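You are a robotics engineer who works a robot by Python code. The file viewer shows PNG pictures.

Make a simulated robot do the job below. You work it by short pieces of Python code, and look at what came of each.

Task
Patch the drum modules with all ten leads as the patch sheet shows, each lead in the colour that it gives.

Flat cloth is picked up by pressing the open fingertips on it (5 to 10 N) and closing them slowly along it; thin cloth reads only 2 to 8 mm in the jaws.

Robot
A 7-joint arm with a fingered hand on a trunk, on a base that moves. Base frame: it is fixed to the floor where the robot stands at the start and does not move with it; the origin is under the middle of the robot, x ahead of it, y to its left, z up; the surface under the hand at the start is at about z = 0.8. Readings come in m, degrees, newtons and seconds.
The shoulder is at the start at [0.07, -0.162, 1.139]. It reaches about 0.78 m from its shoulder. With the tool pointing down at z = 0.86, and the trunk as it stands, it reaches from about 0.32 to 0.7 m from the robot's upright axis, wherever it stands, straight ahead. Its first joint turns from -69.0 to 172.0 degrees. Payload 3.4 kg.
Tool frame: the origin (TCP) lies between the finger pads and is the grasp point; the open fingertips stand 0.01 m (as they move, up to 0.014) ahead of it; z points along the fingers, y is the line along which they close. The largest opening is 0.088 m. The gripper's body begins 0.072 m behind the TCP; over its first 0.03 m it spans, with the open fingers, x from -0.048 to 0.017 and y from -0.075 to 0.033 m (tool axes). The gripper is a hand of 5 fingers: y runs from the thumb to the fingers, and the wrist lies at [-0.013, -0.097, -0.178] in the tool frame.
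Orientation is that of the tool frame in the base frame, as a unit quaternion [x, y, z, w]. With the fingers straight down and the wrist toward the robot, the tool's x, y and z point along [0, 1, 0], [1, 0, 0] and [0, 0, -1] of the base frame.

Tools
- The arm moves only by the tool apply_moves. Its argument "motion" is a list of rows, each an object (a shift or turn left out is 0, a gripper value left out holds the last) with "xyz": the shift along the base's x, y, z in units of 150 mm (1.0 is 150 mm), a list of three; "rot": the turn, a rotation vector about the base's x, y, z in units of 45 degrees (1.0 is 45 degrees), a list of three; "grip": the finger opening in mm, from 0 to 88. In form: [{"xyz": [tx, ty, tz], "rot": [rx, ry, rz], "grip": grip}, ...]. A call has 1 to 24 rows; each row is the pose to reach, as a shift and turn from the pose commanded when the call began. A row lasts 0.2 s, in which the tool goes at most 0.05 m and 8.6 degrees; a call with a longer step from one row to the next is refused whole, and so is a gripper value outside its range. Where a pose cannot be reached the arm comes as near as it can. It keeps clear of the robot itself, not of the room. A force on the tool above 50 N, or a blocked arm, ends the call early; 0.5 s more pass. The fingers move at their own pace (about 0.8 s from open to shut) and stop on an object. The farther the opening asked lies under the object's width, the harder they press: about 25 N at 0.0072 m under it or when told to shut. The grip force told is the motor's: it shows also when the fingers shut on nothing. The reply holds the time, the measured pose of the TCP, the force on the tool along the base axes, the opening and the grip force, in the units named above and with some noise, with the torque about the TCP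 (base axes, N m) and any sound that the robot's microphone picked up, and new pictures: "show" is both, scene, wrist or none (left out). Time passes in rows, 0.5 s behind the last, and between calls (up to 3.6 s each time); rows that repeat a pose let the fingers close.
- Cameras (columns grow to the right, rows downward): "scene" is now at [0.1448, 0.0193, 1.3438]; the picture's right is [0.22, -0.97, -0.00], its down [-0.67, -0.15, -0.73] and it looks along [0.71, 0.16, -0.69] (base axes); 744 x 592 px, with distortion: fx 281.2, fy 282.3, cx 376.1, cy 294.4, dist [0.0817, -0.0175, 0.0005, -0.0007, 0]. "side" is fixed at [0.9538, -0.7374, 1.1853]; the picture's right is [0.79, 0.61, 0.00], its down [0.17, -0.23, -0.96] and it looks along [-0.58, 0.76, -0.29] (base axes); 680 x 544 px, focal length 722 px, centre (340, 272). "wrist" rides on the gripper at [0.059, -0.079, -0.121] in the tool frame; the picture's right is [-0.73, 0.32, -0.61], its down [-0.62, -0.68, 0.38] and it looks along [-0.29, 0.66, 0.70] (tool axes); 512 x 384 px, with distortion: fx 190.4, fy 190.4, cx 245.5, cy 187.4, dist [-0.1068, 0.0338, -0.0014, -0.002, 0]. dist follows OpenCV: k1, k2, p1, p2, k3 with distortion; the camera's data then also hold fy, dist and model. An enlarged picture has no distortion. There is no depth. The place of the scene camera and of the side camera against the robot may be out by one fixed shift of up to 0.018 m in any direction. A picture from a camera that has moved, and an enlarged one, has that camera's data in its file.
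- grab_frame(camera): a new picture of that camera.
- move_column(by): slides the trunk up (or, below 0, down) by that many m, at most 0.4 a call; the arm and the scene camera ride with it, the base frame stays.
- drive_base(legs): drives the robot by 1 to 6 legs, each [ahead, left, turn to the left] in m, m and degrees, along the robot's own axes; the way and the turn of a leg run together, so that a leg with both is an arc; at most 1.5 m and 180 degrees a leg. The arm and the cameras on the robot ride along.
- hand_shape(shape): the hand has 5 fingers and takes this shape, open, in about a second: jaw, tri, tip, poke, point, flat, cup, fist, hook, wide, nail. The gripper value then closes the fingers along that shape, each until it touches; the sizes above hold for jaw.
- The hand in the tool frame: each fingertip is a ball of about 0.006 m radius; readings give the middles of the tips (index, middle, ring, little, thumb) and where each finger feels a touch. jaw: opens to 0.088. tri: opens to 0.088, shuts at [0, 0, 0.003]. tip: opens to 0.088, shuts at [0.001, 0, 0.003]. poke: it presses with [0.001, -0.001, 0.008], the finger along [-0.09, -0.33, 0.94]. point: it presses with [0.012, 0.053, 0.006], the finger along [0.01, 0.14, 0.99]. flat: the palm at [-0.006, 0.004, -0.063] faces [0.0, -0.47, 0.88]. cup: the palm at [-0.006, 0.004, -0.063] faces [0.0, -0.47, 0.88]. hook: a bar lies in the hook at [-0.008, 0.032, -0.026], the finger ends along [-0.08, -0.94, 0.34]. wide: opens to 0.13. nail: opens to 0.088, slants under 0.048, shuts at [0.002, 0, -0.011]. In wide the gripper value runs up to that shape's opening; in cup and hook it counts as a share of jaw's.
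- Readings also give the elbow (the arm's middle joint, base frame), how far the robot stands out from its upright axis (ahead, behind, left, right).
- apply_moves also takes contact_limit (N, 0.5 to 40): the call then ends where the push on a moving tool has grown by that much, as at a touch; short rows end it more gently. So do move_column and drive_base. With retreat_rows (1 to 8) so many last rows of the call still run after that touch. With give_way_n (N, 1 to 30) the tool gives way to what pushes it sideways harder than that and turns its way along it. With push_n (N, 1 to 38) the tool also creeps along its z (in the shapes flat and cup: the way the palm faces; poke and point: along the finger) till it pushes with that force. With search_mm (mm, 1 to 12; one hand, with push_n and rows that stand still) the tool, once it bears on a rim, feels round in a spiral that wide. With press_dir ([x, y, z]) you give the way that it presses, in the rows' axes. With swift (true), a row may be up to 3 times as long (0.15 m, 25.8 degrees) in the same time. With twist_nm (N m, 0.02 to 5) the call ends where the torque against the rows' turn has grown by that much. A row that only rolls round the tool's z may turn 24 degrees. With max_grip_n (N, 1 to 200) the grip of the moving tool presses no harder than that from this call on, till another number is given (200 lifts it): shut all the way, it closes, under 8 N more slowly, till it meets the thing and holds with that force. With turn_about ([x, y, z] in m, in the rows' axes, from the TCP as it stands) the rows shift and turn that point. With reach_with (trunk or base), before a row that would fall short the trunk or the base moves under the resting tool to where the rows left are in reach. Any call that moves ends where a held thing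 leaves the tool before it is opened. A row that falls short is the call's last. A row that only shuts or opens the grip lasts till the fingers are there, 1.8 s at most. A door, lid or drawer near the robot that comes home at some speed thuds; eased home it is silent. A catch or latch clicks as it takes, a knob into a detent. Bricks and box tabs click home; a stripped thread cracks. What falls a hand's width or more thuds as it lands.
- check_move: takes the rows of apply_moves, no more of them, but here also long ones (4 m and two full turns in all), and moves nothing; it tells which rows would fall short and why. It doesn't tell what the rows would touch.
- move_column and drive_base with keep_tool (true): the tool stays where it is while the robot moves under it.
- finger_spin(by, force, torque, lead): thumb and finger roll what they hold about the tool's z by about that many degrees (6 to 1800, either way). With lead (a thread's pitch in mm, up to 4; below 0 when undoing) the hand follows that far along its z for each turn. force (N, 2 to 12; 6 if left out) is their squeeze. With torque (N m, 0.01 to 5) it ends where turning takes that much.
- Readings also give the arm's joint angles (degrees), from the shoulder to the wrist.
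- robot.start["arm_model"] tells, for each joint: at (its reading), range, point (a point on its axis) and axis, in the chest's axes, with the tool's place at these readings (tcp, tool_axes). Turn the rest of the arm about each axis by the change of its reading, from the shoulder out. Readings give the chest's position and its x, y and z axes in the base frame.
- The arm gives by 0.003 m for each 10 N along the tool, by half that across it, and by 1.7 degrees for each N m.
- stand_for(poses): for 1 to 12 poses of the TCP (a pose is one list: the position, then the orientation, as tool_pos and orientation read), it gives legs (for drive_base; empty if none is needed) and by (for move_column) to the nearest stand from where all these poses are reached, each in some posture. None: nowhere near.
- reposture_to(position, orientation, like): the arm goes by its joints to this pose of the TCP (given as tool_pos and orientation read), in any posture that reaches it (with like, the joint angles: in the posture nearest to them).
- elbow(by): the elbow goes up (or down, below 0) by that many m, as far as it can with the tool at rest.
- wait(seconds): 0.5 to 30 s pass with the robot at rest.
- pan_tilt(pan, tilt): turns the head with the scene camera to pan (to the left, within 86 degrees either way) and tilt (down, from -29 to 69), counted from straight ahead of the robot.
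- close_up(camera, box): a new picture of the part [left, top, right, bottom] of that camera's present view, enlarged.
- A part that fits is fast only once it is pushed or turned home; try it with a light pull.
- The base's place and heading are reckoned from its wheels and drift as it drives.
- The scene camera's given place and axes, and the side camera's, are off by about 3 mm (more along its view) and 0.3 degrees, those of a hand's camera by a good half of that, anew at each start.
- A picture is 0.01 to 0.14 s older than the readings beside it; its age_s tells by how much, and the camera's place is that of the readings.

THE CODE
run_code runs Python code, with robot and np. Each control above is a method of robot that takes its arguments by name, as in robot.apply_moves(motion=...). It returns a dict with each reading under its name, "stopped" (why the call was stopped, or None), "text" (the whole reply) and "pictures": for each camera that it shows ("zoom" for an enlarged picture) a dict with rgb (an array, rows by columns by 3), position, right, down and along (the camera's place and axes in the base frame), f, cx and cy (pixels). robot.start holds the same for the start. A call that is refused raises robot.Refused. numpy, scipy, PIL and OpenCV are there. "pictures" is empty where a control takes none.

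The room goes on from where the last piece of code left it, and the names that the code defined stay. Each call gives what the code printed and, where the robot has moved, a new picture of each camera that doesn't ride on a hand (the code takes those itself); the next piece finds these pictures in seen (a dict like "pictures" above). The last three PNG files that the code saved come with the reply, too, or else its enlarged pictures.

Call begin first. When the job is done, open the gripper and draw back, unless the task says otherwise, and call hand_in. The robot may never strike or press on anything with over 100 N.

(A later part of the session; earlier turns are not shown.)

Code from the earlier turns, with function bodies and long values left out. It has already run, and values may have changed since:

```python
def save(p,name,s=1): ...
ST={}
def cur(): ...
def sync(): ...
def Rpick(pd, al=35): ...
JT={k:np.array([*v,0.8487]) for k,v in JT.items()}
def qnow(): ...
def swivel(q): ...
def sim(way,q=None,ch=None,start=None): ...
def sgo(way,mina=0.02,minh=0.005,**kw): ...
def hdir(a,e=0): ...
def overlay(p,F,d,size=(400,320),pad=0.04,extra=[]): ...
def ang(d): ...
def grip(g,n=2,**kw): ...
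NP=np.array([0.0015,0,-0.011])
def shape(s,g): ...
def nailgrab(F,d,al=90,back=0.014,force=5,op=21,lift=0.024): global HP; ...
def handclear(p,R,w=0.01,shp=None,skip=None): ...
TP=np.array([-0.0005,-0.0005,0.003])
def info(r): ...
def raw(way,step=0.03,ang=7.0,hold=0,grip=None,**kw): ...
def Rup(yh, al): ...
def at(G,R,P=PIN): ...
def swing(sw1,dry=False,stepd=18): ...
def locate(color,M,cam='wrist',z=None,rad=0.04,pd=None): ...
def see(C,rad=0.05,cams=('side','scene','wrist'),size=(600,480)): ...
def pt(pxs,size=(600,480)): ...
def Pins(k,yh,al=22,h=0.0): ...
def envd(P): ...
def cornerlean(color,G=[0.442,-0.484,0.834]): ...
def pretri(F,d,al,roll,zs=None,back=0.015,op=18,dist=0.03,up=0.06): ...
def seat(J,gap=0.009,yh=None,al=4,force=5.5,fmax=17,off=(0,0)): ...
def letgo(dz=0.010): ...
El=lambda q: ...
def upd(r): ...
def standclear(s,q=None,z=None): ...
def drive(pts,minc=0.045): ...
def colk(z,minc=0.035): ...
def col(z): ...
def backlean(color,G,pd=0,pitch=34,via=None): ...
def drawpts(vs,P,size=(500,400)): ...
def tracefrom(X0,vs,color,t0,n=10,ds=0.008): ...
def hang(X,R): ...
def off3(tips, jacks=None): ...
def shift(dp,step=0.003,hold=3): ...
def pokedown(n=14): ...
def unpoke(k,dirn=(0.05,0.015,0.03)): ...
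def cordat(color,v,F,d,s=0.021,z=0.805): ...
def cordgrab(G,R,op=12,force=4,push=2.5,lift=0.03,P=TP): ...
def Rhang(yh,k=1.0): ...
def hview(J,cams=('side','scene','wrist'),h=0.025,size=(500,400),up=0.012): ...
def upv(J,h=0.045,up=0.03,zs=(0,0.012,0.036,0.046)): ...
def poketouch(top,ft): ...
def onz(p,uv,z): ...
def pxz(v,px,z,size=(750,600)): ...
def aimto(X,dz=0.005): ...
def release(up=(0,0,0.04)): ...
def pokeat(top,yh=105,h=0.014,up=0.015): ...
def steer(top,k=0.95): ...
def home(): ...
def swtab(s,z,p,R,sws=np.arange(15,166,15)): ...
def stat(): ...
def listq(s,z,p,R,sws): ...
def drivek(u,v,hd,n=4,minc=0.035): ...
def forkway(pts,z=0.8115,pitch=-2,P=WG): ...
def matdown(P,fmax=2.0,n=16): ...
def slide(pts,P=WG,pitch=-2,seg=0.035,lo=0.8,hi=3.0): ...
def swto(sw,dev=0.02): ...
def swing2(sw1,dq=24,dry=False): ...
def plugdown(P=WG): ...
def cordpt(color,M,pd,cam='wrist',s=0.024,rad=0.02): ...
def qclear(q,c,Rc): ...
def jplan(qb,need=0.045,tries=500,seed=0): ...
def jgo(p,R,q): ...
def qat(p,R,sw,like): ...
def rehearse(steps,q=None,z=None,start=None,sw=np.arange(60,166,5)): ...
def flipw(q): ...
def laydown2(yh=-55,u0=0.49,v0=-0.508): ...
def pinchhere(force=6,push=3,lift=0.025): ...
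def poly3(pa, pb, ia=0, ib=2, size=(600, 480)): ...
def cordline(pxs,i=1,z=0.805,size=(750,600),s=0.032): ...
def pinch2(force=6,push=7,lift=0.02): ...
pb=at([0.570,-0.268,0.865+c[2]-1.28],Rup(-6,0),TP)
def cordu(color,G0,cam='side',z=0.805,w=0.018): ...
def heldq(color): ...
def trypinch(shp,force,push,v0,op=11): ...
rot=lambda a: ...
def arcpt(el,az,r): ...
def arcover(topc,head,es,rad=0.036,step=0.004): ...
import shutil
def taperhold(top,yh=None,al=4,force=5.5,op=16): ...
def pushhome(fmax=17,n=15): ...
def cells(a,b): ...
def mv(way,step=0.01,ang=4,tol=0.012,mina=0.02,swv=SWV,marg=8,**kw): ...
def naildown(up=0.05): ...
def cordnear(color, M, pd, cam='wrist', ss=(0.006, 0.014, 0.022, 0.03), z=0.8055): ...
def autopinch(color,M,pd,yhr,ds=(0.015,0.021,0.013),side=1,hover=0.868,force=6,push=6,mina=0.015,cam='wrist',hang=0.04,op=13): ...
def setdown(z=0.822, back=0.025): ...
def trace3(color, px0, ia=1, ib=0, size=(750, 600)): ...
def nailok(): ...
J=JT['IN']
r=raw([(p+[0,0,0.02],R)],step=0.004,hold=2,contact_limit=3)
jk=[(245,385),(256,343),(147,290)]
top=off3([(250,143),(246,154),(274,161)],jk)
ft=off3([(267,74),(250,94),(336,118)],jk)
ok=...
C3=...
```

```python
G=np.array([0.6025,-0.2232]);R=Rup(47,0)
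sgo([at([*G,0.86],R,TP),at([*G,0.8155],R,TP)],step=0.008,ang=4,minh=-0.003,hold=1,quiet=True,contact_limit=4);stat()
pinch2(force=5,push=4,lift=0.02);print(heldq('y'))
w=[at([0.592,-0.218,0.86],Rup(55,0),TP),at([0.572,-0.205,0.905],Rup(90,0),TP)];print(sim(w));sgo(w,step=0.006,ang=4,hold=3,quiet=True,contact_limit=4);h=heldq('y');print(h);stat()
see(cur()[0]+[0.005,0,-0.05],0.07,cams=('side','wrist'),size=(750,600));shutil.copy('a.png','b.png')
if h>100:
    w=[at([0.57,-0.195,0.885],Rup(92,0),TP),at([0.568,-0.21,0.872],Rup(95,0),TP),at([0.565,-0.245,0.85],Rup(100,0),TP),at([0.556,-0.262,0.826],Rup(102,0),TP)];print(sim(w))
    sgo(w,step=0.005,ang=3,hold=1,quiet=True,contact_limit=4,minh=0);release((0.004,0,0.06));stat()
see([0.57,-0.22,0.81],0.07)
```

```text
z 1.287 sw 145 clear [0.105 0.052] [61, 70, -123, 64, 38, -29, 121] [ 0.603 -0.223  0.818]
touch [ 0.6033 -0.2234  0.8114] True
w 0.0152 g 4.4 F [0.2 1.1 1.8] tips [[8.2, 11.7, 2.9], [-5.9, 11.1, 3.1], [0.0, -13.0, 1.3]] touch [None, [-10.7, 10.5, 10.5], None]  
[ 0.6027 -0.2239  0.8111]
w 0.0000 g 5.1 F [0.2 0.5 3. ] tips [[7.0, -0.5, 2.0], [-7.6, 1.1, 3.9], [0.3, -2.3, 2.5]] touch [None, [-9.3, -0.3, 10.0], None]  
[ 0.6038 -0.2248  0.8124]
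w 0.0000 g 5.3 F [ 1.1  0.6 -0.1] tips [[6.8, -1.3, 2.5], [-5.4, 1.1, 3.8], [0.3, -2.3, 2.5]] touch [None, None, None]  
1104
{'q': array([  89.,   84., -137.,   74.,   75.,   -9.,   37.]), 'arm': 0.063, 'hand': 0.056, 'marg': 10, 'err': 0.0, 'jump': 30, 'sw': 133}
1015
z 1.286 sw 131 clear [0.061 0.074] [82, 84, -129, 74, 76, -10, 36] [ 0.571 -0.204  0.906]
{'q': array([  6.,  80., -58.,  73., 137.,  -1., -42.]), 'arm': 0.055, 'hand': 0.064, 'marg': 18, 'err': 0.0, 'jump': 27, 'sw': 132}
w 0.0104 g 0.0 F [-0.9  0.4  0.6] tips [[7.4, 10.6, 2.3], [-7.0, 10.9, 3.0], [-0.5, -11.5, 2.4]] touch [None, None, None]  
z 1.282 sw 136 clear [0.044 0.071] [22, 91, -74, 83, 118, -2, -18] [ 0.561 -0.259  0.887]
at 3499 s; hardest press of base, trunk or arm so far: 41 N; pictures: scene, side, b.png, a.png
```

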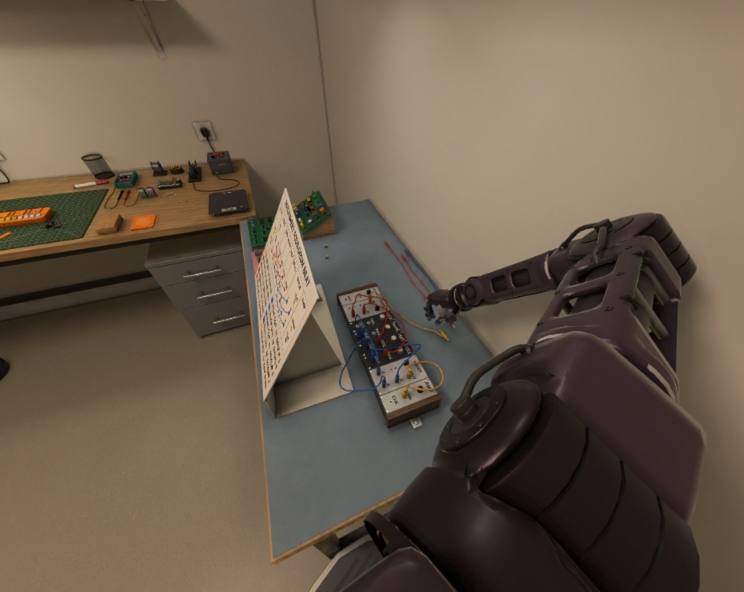

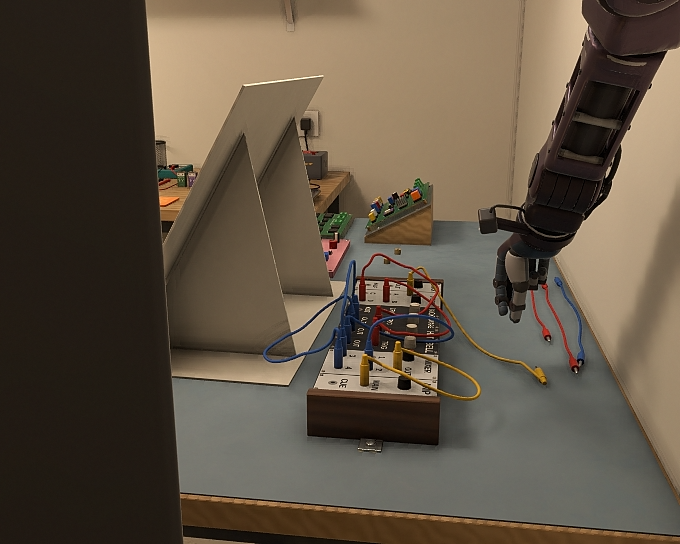

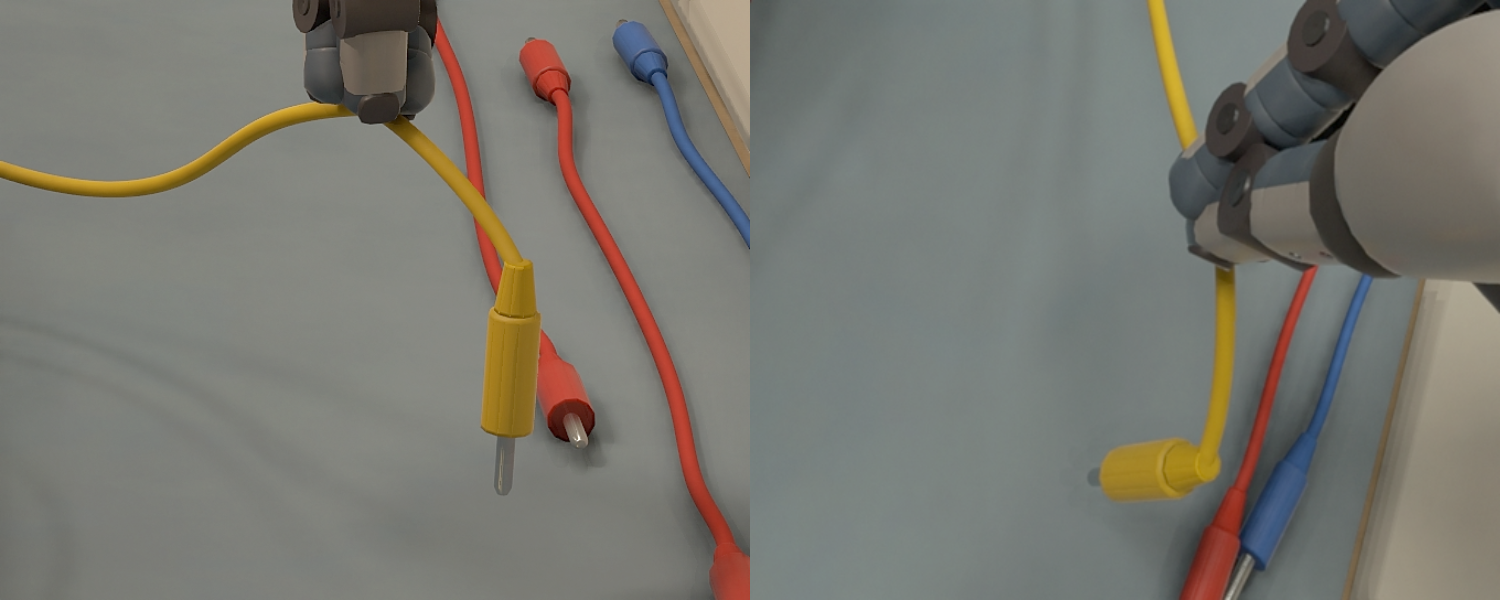

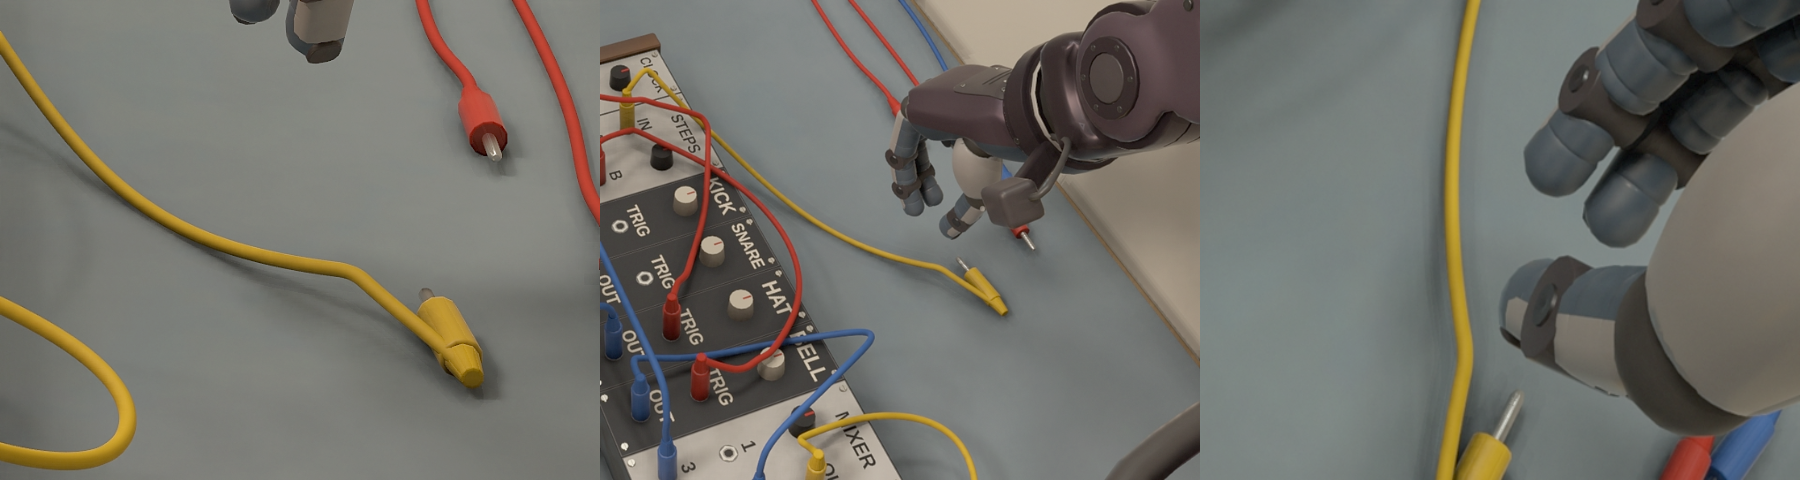

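```python
K,e=pt([(350,270),(938,266),(1464,355)]);Tq,e2=pt([(472,376),(1003,312),None]);Pt,e3=pt([(426,290),(959,259),(1520,393)]);print(K,e,Tq,e2,Pt,e3)
G=K.copy();G[2]=max(G[2],0.8125);R=Rup(52,0)
mv([at([G[0],G[1],0.87],R,TP)],step=0.012,ang=4,swv=np.arange(110,150,5));stat()
sgo([at(G+[0,0,0.008],R,TP)],step=0.008,hold=1,quiet=True,contact_limit=3,minh=-0.003,grip=9)
r=raw([at(G,R,TP)],step=0.002,hold=1,contact_limit=2.5);r=grip(0,6,max_grip_n=4);info(r)
rad=np.linalg.norm((K-Tq)[:2]);a0=ang(K-Tq);print(rad,a0)
w=[at([*(Tq[:2]+rad*hdir(a)[:2]+[0,0.008*(a-a0)/60]),G[2]+0.003],Rup(52+(a-a0)*0.55,0),TP) for a in (a0+20,a0+40,a0+62)];print(sim(w),[round(np.linalg.norm(x[0]-JT['IN']-[0,0,0.034]),3) for x in w])
sgo(w,step=0.004,ang=3,hold=1,quiet=True,contact_limit=3,minh=-0.003);release((0.004,0,0.06));stat()
see([0.575,-0.265,0.81],0.06)
```

```text
[ 0.5784 -0.2502  0.8157] [0.2 0.7 0.7] [ 0.6023 -0.2885  0.8075] [0.5 0.5] [ 0.5969 -0.2442  0.8089] [0.4 0.8 0.8]
Traceback (most recent call last):
  File "code637", line 3, in <module>
    mv([at([G[0],G[1],0.87],R,TP)],step=0.012,ang=4,swv=np.arange(110,150,5));stat()
    ~~^^^^^^^^^^^^^^^^^^^^^^^^^^^^^^^^^^^^^^^^^^^^^^^^^^^^^^^^^^^^^^^^^^^^^^^
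  File "code610", line 7, in mv
    if not P['ok'] or P['jump']>50 or P['marg']<5: raise RuntimeError('no plan %s | sim %s'%(ps(P),s))
                                                   ^^^^^^^^^^^^^^^^^^^^^^^^^^^^^^^^^^^^^^^^^^^^^^^^^^^
RuntimeError: no plan {'ok': True, 'cost': 29.9, 'arm': 0.033, 'hand': 0.069, 'self': 0.192, 'marg': 20, 'jump': 84, 'q0': array([-46.,  78.,  10.,  85.,  59., -19.,  34.]), 'q1': array([-17.,  77., -17.,  87.,  31., -48.,  94.])} | sim {'q': array([ 31.,  85., -77.,  87.,  31., -42., 108.]), 'arm': 0.044, 'hand': 0.075, 'marg': 39, 'err': 0.0, 'jump': 91, 'sw': 126}
at 3499 s; hardest press of base, trunk or arm so far: 41 N; pictures: none, as the robot has not moved
```

```python
pb=at([G[0],G[1],0.895],R,TP);jgo(*pb,qat(*pb,128,[45,82,-95,85,35,-42,108]))
sgo([at(G+[0,0,0.008],R,TP)],step=0.008,hold=1,quiet=True,contact_limit=3,minh=-0.003,grip=9)
r=raw([at(G,R,TP)],step=0.002,hold=1,contact_limit=2.5);r=grip(0,6,max_grip_n=4);info(r)
rad=np.linalg.norm((K-Tq)[:2]);a0=ang(K-Tq);print(rad,a0)
w=[at([*(Tq[:2]+rad*hdir(a)[:2]+[0,0.012*(a-a0)/60]),G[2]+0.003],Rup(52+(a-a0)*0.45,0),TP) for a in (a0+20,a0+40,a0+62)];print(sim(w),[round(np.linalg.norm(x[0]-JT['IN']-[0,0,0.034]),3) for x in w])
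sgo(w,step=0.004,ang=3,hold=1,quiet=True,contact_limit=3,minh=-0.003);release((0.004,0,0.06));stat()
see([0.575,-0.265,0.81],0.06)
```

```text
[[47, 93, -94, 81, 86, -15, 41], [66, 90, -120, 89, 63, -43, 66], [94, 87, -140, 91, 34, -43, 108]]
clock: 3504.8
tool_pos: [0.6868, -0.0138, 0.8514]
orientation: [-0.044, 0.966, -0.208, 0.147]
force: [0.5, -0.4, -0.1]
wrist_torque: [0.01, -0.02, -0.02]
grip_width: 0.0104
grasp_force: 0.2
shape: tri
fingertips: [[0.0074, 0.0106, 0.0023], [-0.007, 0.0109, 0.003], [-0.0199, -0.0056, -0.0466], [-0.0311, -0.0063, -0.0519], [-0.0005, -0.0115, 0.0024]]
joint angles: [23.9, 95.1, -75.0, 94.3, 64.6, -45.5, 65.4]
elbow: [0.7643, -0.1513, 1.2519]
trunk travel left (down, up): [-0.747, 0.193]
robot x, y, heading: [0.5646, -0.5818, 146.2]
stands out: [0.294, 0.261, 0.261, 0.601]
chest position: [0.568, -0.5811, 1.2505]
chest axes: [[-0.8304, 0.5572, 0.0002], [-0.5572, -0.8304, 0.0027], [0.0017, 0.0021, 1.0]]
head pan, tilt: [-46.1, 45.0]
hardest press of base, trunk or arm so far: 41 N
stops so far: 5 [  66.   90. -120.   89.   63.  -43.   66.]
Traceback (most recent call last):
  File "code638", line 1, in <module>
    pb=at([G[0],G[1],0.895],R,TP);jgo(*pb,qat(*pb,128,[45,82,-95,85,35,-42,108]))
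                                  ~~~^^^^^^^^^^^^^^^^^^^^^^^^^^^^^^^^^^^^^^^^^^^^
  File "code423", line 30, in jgo
    hop(*((p,R) if last else (c+Rc@pp,Rc@RR)),qq,tol=30)
    ~~~^^^^^^^^^^^^^^^^^^^^^^^^^^^^^^^^^^^^^^^^^^^^^^^^^
  File "code167", line 3, in hop
    if r['stopped'] or np.degrees(abs(qnow()-q)).max()>tol: print(r['text'],np.degrees(q).round(0));raise RuntimeError('hop failed')
                                                                                                    ^^^^^^^^^^^^^^^^^^^^^^^^^^^^^^^^
RuntimeError: hop failed
at 3505 s; hardest press of base, trunk or arm so far: 41 N; pictures: scene, side
```

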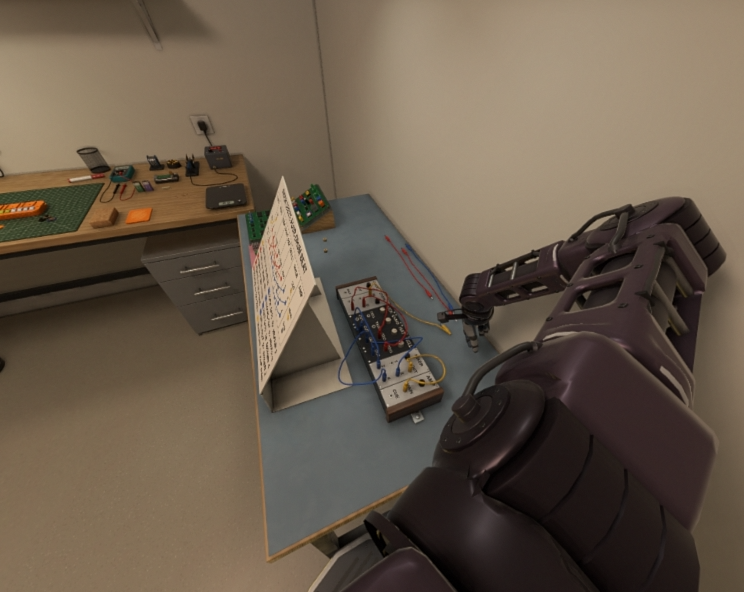

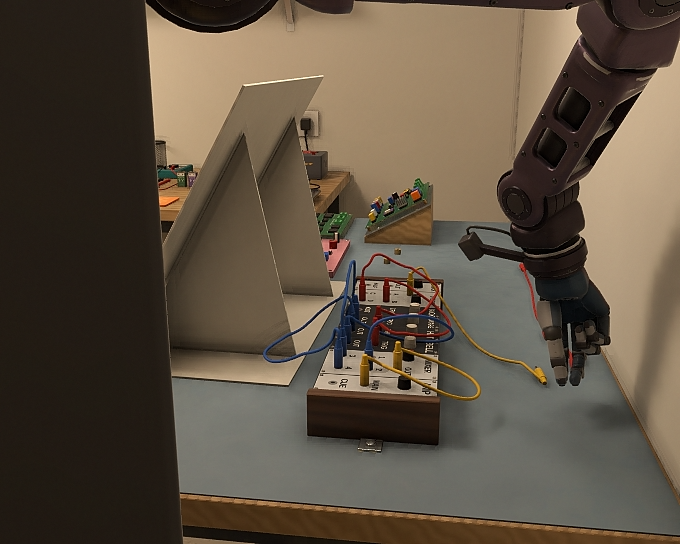

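```python
sync();stat();col(1.29);stat()
w=[at([0.595,-0.31,0.895],Rup(55,0),TP),at([G[0],G[1],0.87],R,TP)];print(sim(w));mv(w,step=0.012,ang=4,swv=np.arange(110,150,5));stat()
sgo([at(G+[0,0,0.008],R,TP)],step=0.008,hold=1,quiet=True,contact_limit=3,minh=-0.003,grip=9)
r=raw([at(G,R,TP)],step=0.002,hold=1,contact_limit=2.5);r=grip(0,6,max_grip_n=4);info(r)
rad=np.linalg.norm((K-Tq)[:2]);a0=ang(K-Tq);print(rad,a0)
w=[at([*(Tq[:2]+rad*hdir(a)[:2]+[0,0.012*(a-a0)/60]),G[2]+0.003],Rup(52+(a-a0)*0.35,0),TP) for a in (a0+20,a0+40,a0+62)];print(sim(w),[round(np.linalg.norm(x[0]-JT['IN']-[0,0,0.034]),3) for x in w])
sgo(w,step=0.004,ang=3,hold=1,quiet=True,contact_limit=3,minh=-0.003);release((0.004,0,0.06));stat()
see([0.575,-0.265,0.81],0.06)
```

```text
z 1.252 sw 135 clear [0.038 0.047] [24, 95, -75, 94, 65, -46, 65] [ 0.609 -0.372  0.855]
z 1.290 sw 135 clear [0.039 0.05 ] [24, 95, -75, 94, 64, -45, 66] [ 0.609 -0.372  0.893]
{'q': array([ 30.,  84., -77.,  86.,  30., -42., 109.]), 'arm': 0.037, 'hand': 0.051, 'marg': 39, 'err': 0.0, 'jump': 12, 'sw': 126}
z 1.290 sw 126 clear [0.057 0.077] [30, 84, -76, 87, 30, -42, 108] [ 0.576 -0.25   0.872]
w 0.0000 g 4.3 F [-0.2 -0.2  0.1] tips [[6.1, -2.5, 1.8], [-6.8, 4.2, 4.9], [-0.9, -5.8, 4.1]] touch [None, None, None]  
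0.04520580886314736 121.95470663727637
{'q': array([ 20.,  81., -77.,  84.,   5., -26., 118.]), 'arm': 0.059, 'hand': 0.062, 'marg': 45, 'err': 0.0, 'jump': 7, 'sw': 136} [np.float64(0.214), np.float64(0.217), np.float64(0.226)]
w 0.0066 g 0.1 F [0.5 0.5 0.3] tips [[7.0, 10.8, 4.4], [-8.6, 11.3, 3.9], [0.3, -10.8, 3.1]] touch [None, None, None]  
z 1.290 sw 135 clear [0.044 0.094] [21, 91, -75, 95, 14, -28, 110] [ 0.559 -0.278  0.882]
at 3523 s; hardest press of base, trunk or arm so far: 41 N; pictures: scene, side, a.png
```

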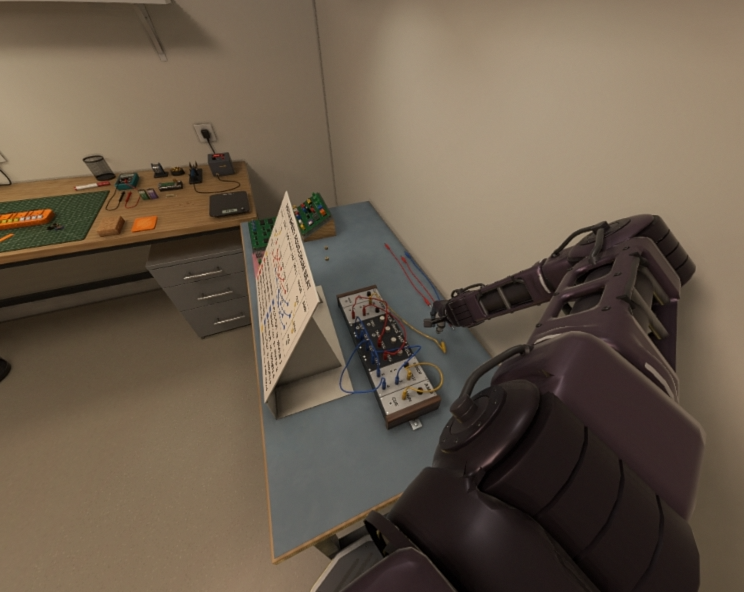

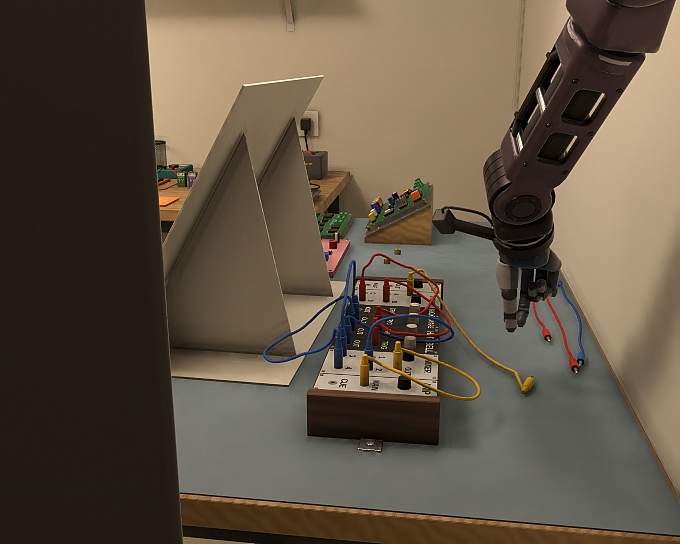

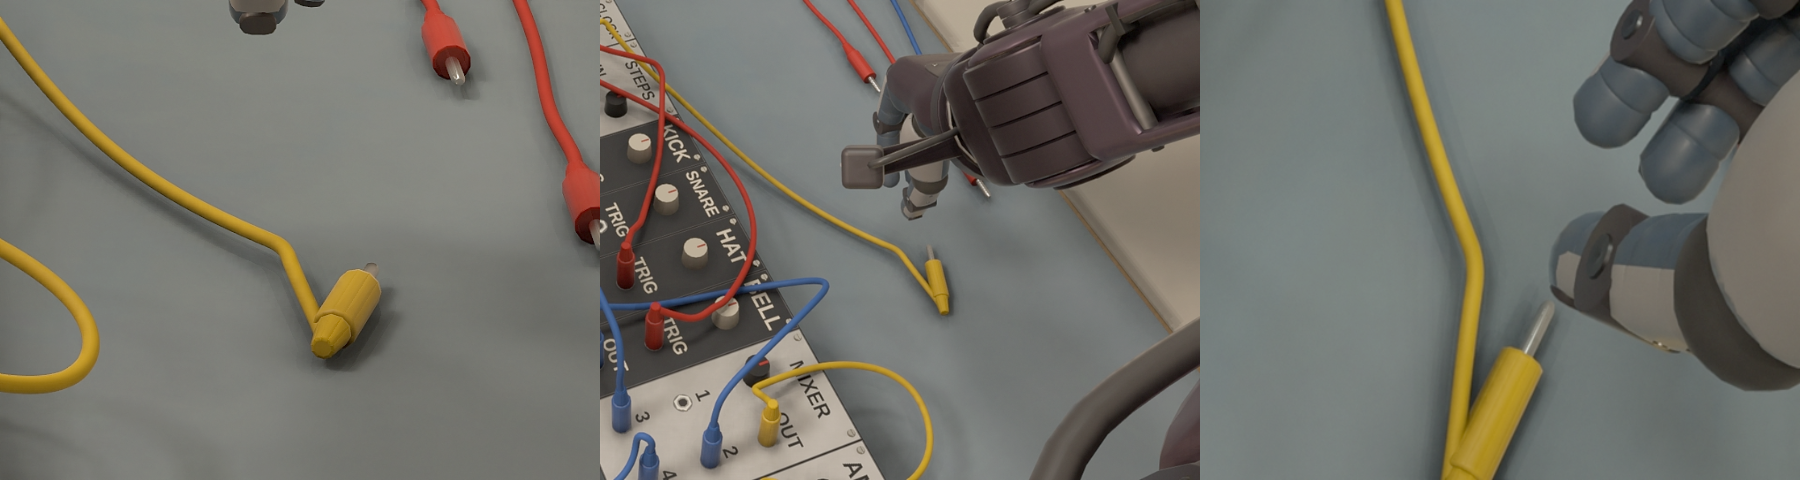

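```python
Tq,e2=pt([(323,349),(945,313),None]);Pt,e3=pt([(372,266),(930,246),(1551,303)]);print(Tq,e2,Pt,e3);pd=ang(Pt-Tq);print(pd)
shape('nail',19);col(1.34)
mv([at([0.575,-0.28,0.92],Rup(30,0),NP),at([0.583,-0.29,0.87],Rup(-14,0),NP)],step=0.012,ang=4,swv=np.arange(105,135,5));stat()
if swivel(qnow())>128: swing(118);stat()
F,d,e,v=locate('y',(Tq+Pt)/2*[1,1,0]+[0,0,0.807],'wrist',pd=pd);save(overlay(v,F,d),'b.png')
dy=float(max(0,-20-(ang(d)-90)));d_=hdir(ang(d)+dy);G=F-0.011*d;print(ang(d),dy,sim([at(G,Rpick(ang(d_),-90),NP)]))
assert e<0.8 and abs(ang(d)-pd)<12
r=nailgrab(G+0.011*d_,d_,al=-90,back=0.011,op=19);stat()
see(cur()[0]+[-0.005,0,0.0],0.05,cams=('side','wrist'),size=(750,600))
```

```text
[ 0.5749 -0.318   0.8077] [0.2 0.2] [ 0.5899 -0.2754  0.8095] [0.1 0.5 0.5]
70.58721762149656
planner
t=3530 tcp [ 0.5828 -0.2919  0.8596] F [ 0.4  0.2 -0.5] w 0.0200 g 0.0 elb [ 0.527 -0.465  1.221] q [37, 65, -81, 64, 57, -72, 143] 
z 1.341 sw 118 clear [0.116 0.083] [37, 65, -81, 64, 57, -72, 143] [ 0.583 -0.292  0.86 ]
plug mid [ 0.5805 -0.2991  0.807 ] ang 68.4 err 0.26
68.42633489377894 1.573665106221057 {'q': array([ 34.,  51., -80.,  39.,  61., -66., 139.]), 'arm': 0.073, 'hand': 0.037, 'marg': 11, 'err': 0.0, 'jump': 10, 'sw': 118}
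touch [ 0.5809 -0.2984  0.8105] True
w 0.0055 g 4.9 F [-0.7  0.4  0.1] tips [[3.0, 6.5, -10.5], [2.0, -11.2, -11.6]] touch [[2.5, 3.4, -10.5], [2.1, -7.2, -12.1]]  
z 1.342 sw 117 clear [0.1  0.06] [34, 58, -78, 52, 59, -70, 143] [ 0.579 -0.3    0.821]
at 3539 s; hardest press of base, trunk or arm so far: 41 N; pictures: scene, side, b.png, a.png
```

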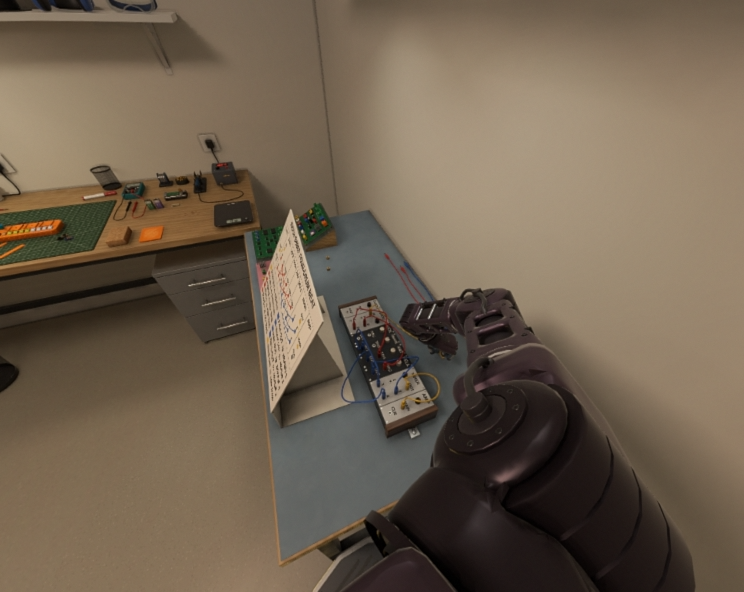

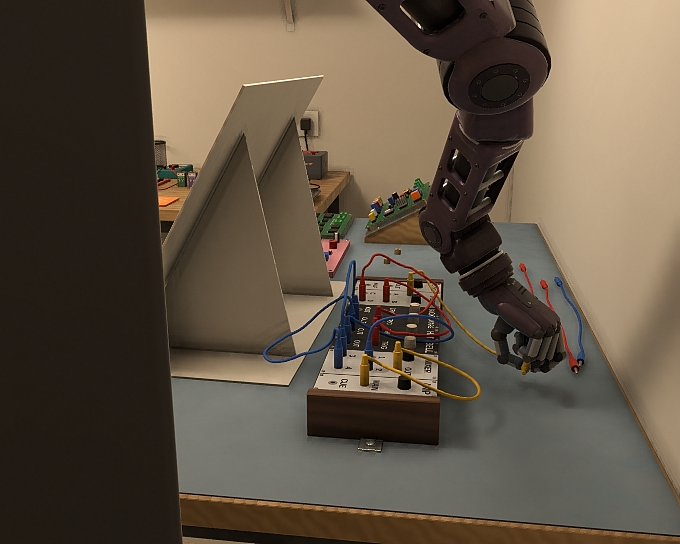

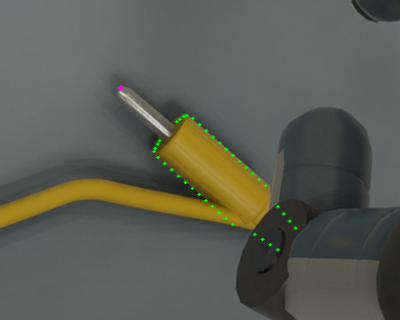

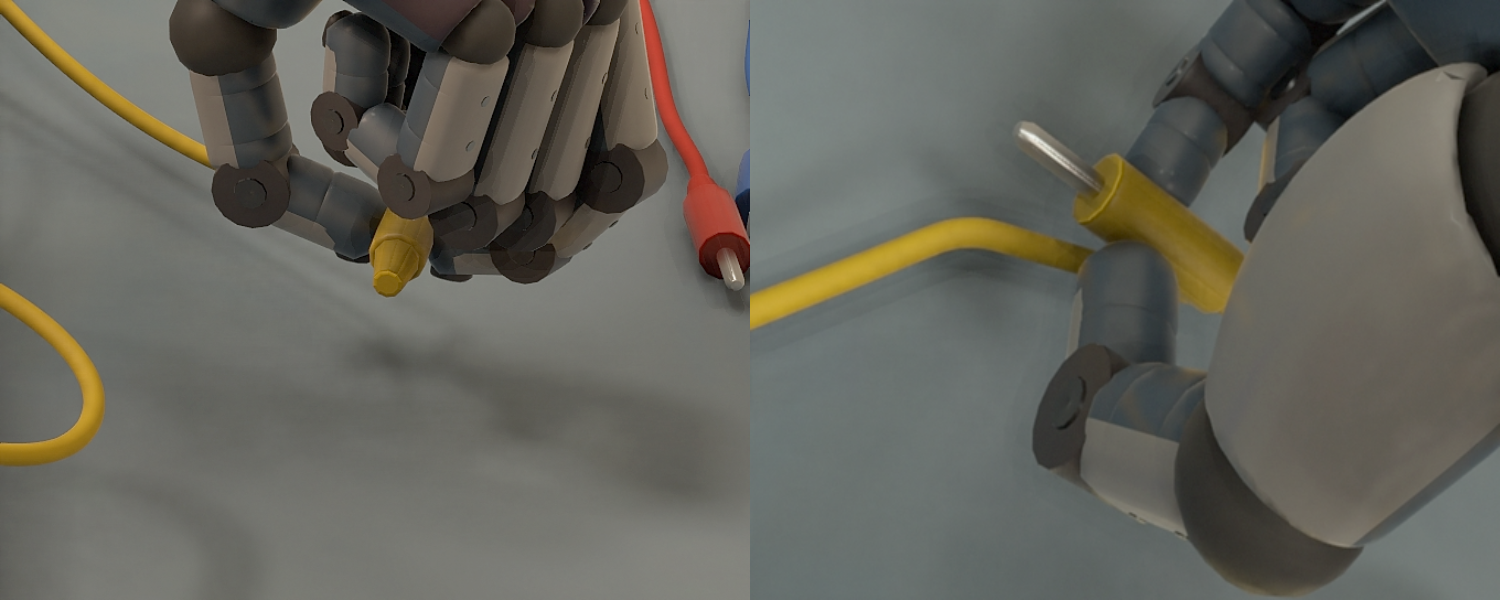

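```python
S1=[at([0.588,-0.26,0.87],Rup(0,0),NP),at([0.59,-0.19,0.915],Rup(25,0),NP)]
S2=[at([0.575,-0.11,0.935],Rup(50,0),NP)]
S3=[at([0.53,-0.05,0.94],Rup(72,0),NP),at([0.46,-0.04,0.93],Rup(85,0),NP),at([0.385,-0.056,0.905],Rup(88,0),NP),at([0.383,-0.058,0.872],Rup(88,0),NP)]
rehearse([S1,1.27,S2,1.21,S3],sw=np.arange(70,150,5))
mv(S1,step=0.01);nailok();colk(1.27);stat();mv(S2,step=0.01);nailok();colk(1.21);stat();mv(S3,step=0.01,hold=2);nailok();stat()
see([0.46,-0.09,0.86],0.11)
```

```text
sim {'q': array([ 44.,  66., -81.,  58.,  47., -54., 107.]), 'arm': 0.111, 'hand': 0.066, 'marg': 12, 'err': 0.0, 'jump': 7, 'sw': 114} 
  plan {'ok': True, 'cost': 0.8, 'arm': 0.119, 'hand': 0.066, 'self': 0.174, 'marg': 14, 'jump': 9, 'q0': array([ 38.,  61., -84.,  56.,  57., -67., 138.]), 'q1': array([ 51.,  67., -92.,  58.,  50., -52., 109.])}
trunk 1.27 [ 60.  76. -93.  72.  51. -62. 107.] sw 114
  sim {'q': array([ 64.,  68., -91.,  52.,  60., -44.,  70.]), 'arm': 0.095, 'hand': 0.068, 'marg': 23, 'err': 0.0, 'jump': 12, 'sw': 110} 
  plan {'ok': True, 'cost': 0.8, 'arm': 0.099, 'hand': 0.069, 'self': 0.188, 'marg': 26, 'jump': 15, 'q0': array([ 66.,  74., -99.,  67.,  53., -55.,  98.]), 'q1': array([  70.,   68., -101.,   52.,   63.,  -42.,   72.])}
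trunk 1.21 [  83.   73. -106.   60.   63.  -50.   70.] sw 110
  sim {'q': array([  75.,   52., -105.,   49.,   75.,  -32.,   41.]), 'arm': 0.107, 'hand': 0.049, 'marg': 33, 'err': 0.0, 'jump': 15, 'sw': 112} 
  plan {'ok': True, 'cost': 2.1, 'arm': 0.119, 'hand': 0.049, 'self': 0.17, 'marg': 23, 'jump': 26, 'q0': array([ 77.,  68., -96.,  51.,  69., -46.,  51.]), 'q1': array([ 67.,  53., -88.,  49.,  67., -37.,  37.])}
w 0.0055 z 1.281 sw 110 clear [0.091 0.068] [51, 75, -81, 71, 48, -63, 106] [ 0.588 -0.191  0.903]
w 0.0054 z 1.208 sw 97 clear [0.1   0.081] [64, 74, -77, 62, 54, -57, 67] [ 0.574 -0.112  0.922]
w 0.0054 z 1.210 sw 91 clear [0.117 0.049] [61, 53, -74, 51, 59, -41, 37] [ 0.382 -0.059  0.86 ]
at 3557 s; hardest press of base, trunk or arm so far: 41 N; pictures: scene, side, a.png
```

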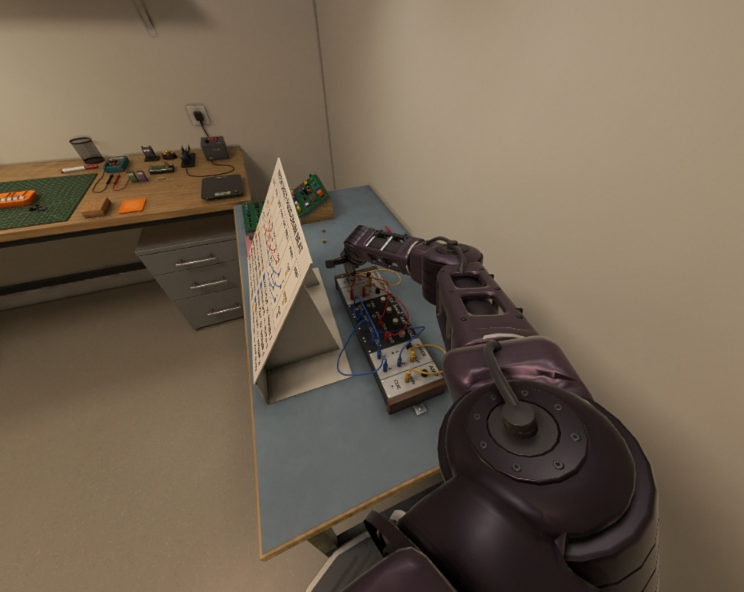

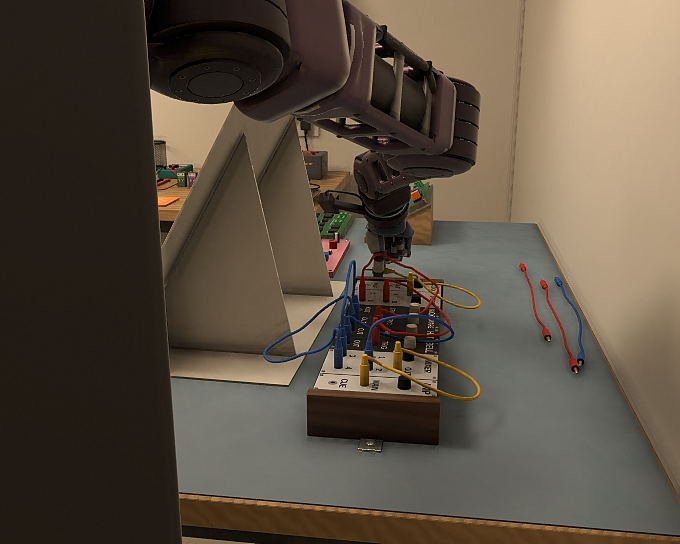

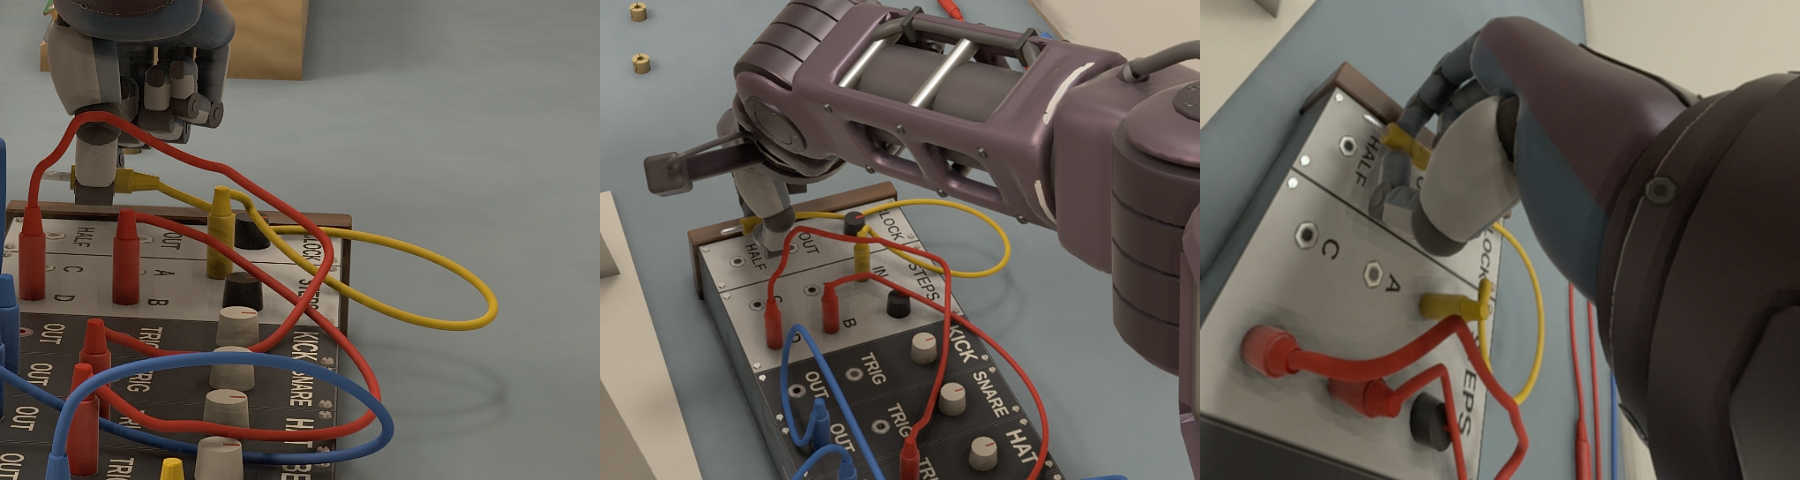

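```python
raw([at([0.383,-0.058,0.893],Rup(88,0),NP),at([0.385,-0.073,0.893],Rup(82,0),NP),at([0.385,-0.073,0.872],Rup(82,0),NP)],step=0.005,hold=1,contact_limit=3)
naildown(0.06);sgo([at([0.42,-0.06,0.925],Rup(88,0),TP)],step=0.012,ang=5,quiet=True);shape('tri',12);stat()
see([0.425,-0.07,0.858],0.045)
```

```text
down [ 0.3832 -0.0739  0.8576]
z 1.210 sw 86 clear [0.121 0.109] [65, 61, -70, 58, 62, -49, 31] [ 0.418 -0.06   0.928]
at 3571 s; hardest press of base, trunk or arm so far: 41 N; pictures: scene, side, a.png
```

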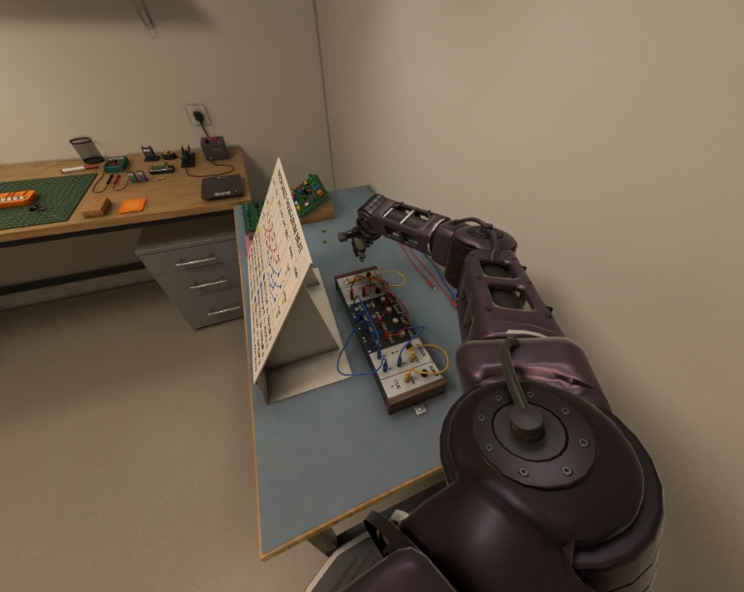

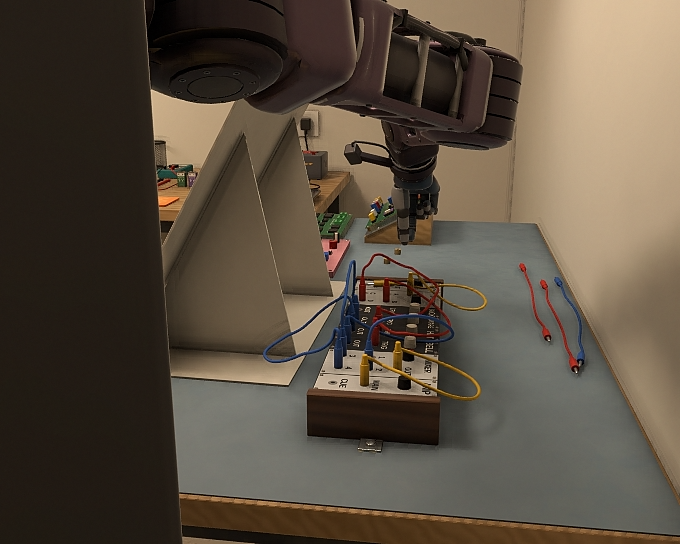

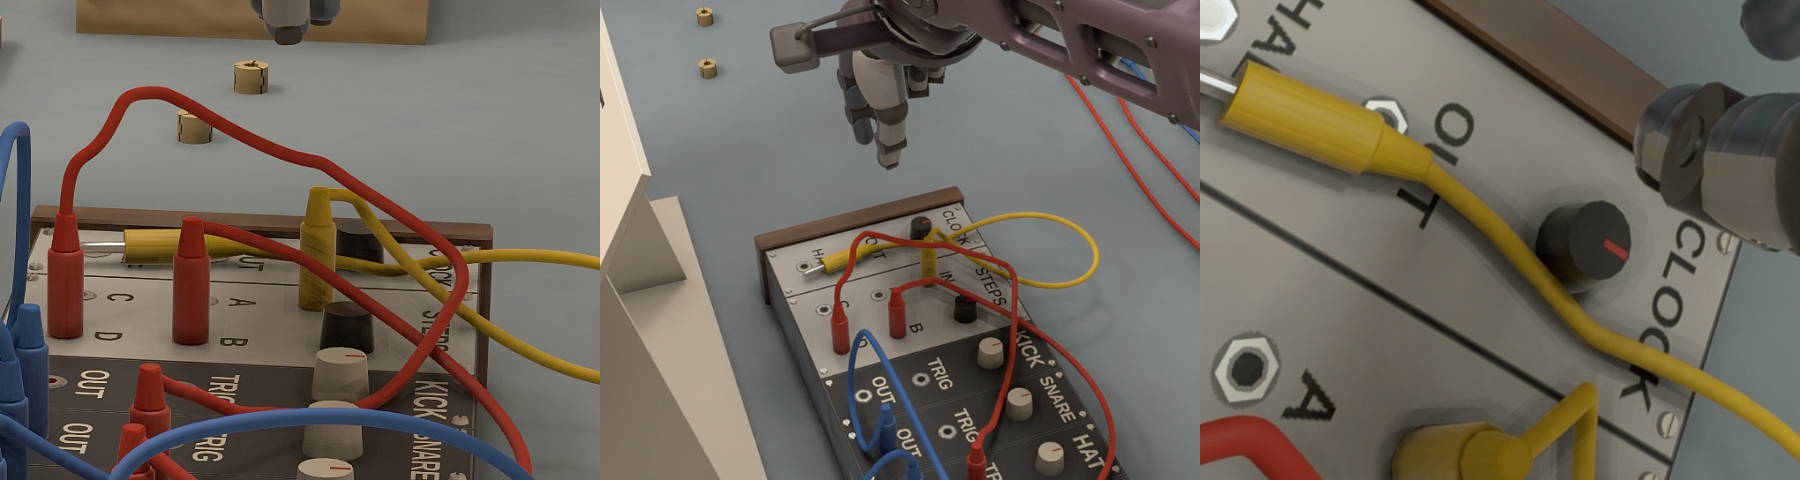

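```python
C3=poly3([(1435,175),(1480,215),(1525,260)],[(215,247),(250,251),(275,254),(300,257),(340,263),(390,270)],2,0)
Tq=C3[0];dirv=(C3[2]-C3[0]);dirv[2]=0;dirv/=np.linalg.norm(dirv);G=Tq+0.0145*dirv;R=Rup(ang(dirv)+90,0);print(G,ang(dirv),handclear(*at([G[0],G[1],0.8575],R,TP),0.011,'tri'))
grip(11,2);sgo([at([G[0],G[1],0.89],R,TP),at([G[0],G[1],0.862],R,TP)],step=0.008,hold=1,quiet=True,contact_limit=3)
r=raw([at([G[0],G[1],0.85],R,TP)],step=0.0012,contact_limit=2.5);print('touch',(cur()[0]+R@TP).round(4));zt=(cur()[0]+R@TP)[2]
r=grip(0,6,max_grip_n=5,push_n=4,press_dir=[0,0,-1]);info(r)
r=raw([at([G[0]-0.004,G[1],0.885],R,TP),at([G[0]-0.015,G[1],0.922],R,TP)],step=0.006,hold=3);info(r)
see([0.405,-0.07,0.89],0.05)
```

```text
[ 0.4111 -0.067   0.8526] [0. 0.]
[ 0.4216 -0.0684  0.8523] [0. 0.]
[ 0.433  -0.0706  0.8518] [0.1 0.1]
[ 0.4254 -0.0693  0.8526] -9.31756194461346 [(-3.3, 'knob', [-8, 12, 3]), (2.8, 'IN', [0, -20, -14]), (3.5, 'case', [0, -12, 3])]
!! clock: 3575.2
tool_pos: [0.3705, 0.1494, 0.8671]
orientation: [-0.192, 0.981, 0.0, 0.0]
force: [-0.8, -0.3, 0.7]
wrist_torque: [0.03, -0.01, 0.0]
grip_width: 0.0102
grasp_force: 0.0
shape: tri
fingertips: [[0.0077, 0.0109, 0.0038], [-0.007, 0.012, 0.0037], [-0.0213, -0.0056, -0.0458], [-0.0308, -0.0062, -0.0527], [0.0002, -0.0123, 0.0026]]
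touch: [-, [-0.0111, 0.0095, 0.0104], -, -, -]
joint angles: [58.4, 58.1, -69.9, 55.5, 55.1, -44.6, 43.2]
elbow: [0.597, -0.1101, 1.1169]
joints allow a turn about the tool's z of: [60.0, -20.0]
trunk travel left (down, up): [-0.694, 0.246]
robot x, y, heading: [0.5646, -0.5818, 146.2]
stands out: [0.607, 0.261, 0.261, 0.556]
chest position: [0.5671, -0.5824, 1.2079]
chest axes: [[-0.8304, 0.5572, -0.0006], [-0.5572, -0.8304, 0.0023], [0.0008, 0.0023, 1.0]]
head pan, tilt: [-46.1, 45.0]
hardest press of base, trunk or arm so far: 41 N
stops so far: 5
stopped in row 10: the force on the tool changed by as much as was asked; the commanded pose now lies on the row's line, as far along as the tool got
Traceback (most recent call last):
  File "code643", line 3, in <module>
    grip(11,2);sgo([at([G[0],G[1],0.89],R,TP),at([G[0],G[1],0.862],R,TP)],step=0.008,hold=1,quiet=True,contact_limit=3)
               ~~~^^^^^^^^^^^^^^^^^^^^^^^^^^^^^^^^^^^^^^^^^^^^^^^^^^^^^^^^^^^^^^^^^^^^^^^^^^^^^^^^^^^^^^^^^^^^^^^^^^^^^
  File "code24", line 9, in sgo
    if r['stopped'] or np.linalg.norm(cur()[0]-way[-1][0])>0.008: raise RuntimeError('stopped short')
                                                                  ^^^^^^^^^^^^^^^^^^^^^^^^^^^^^^^^^^^
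RuntimeError: stopped short
at 3575 s; hardest press of base, trunk or arm so far: 41 N; pictures: scene, side
```

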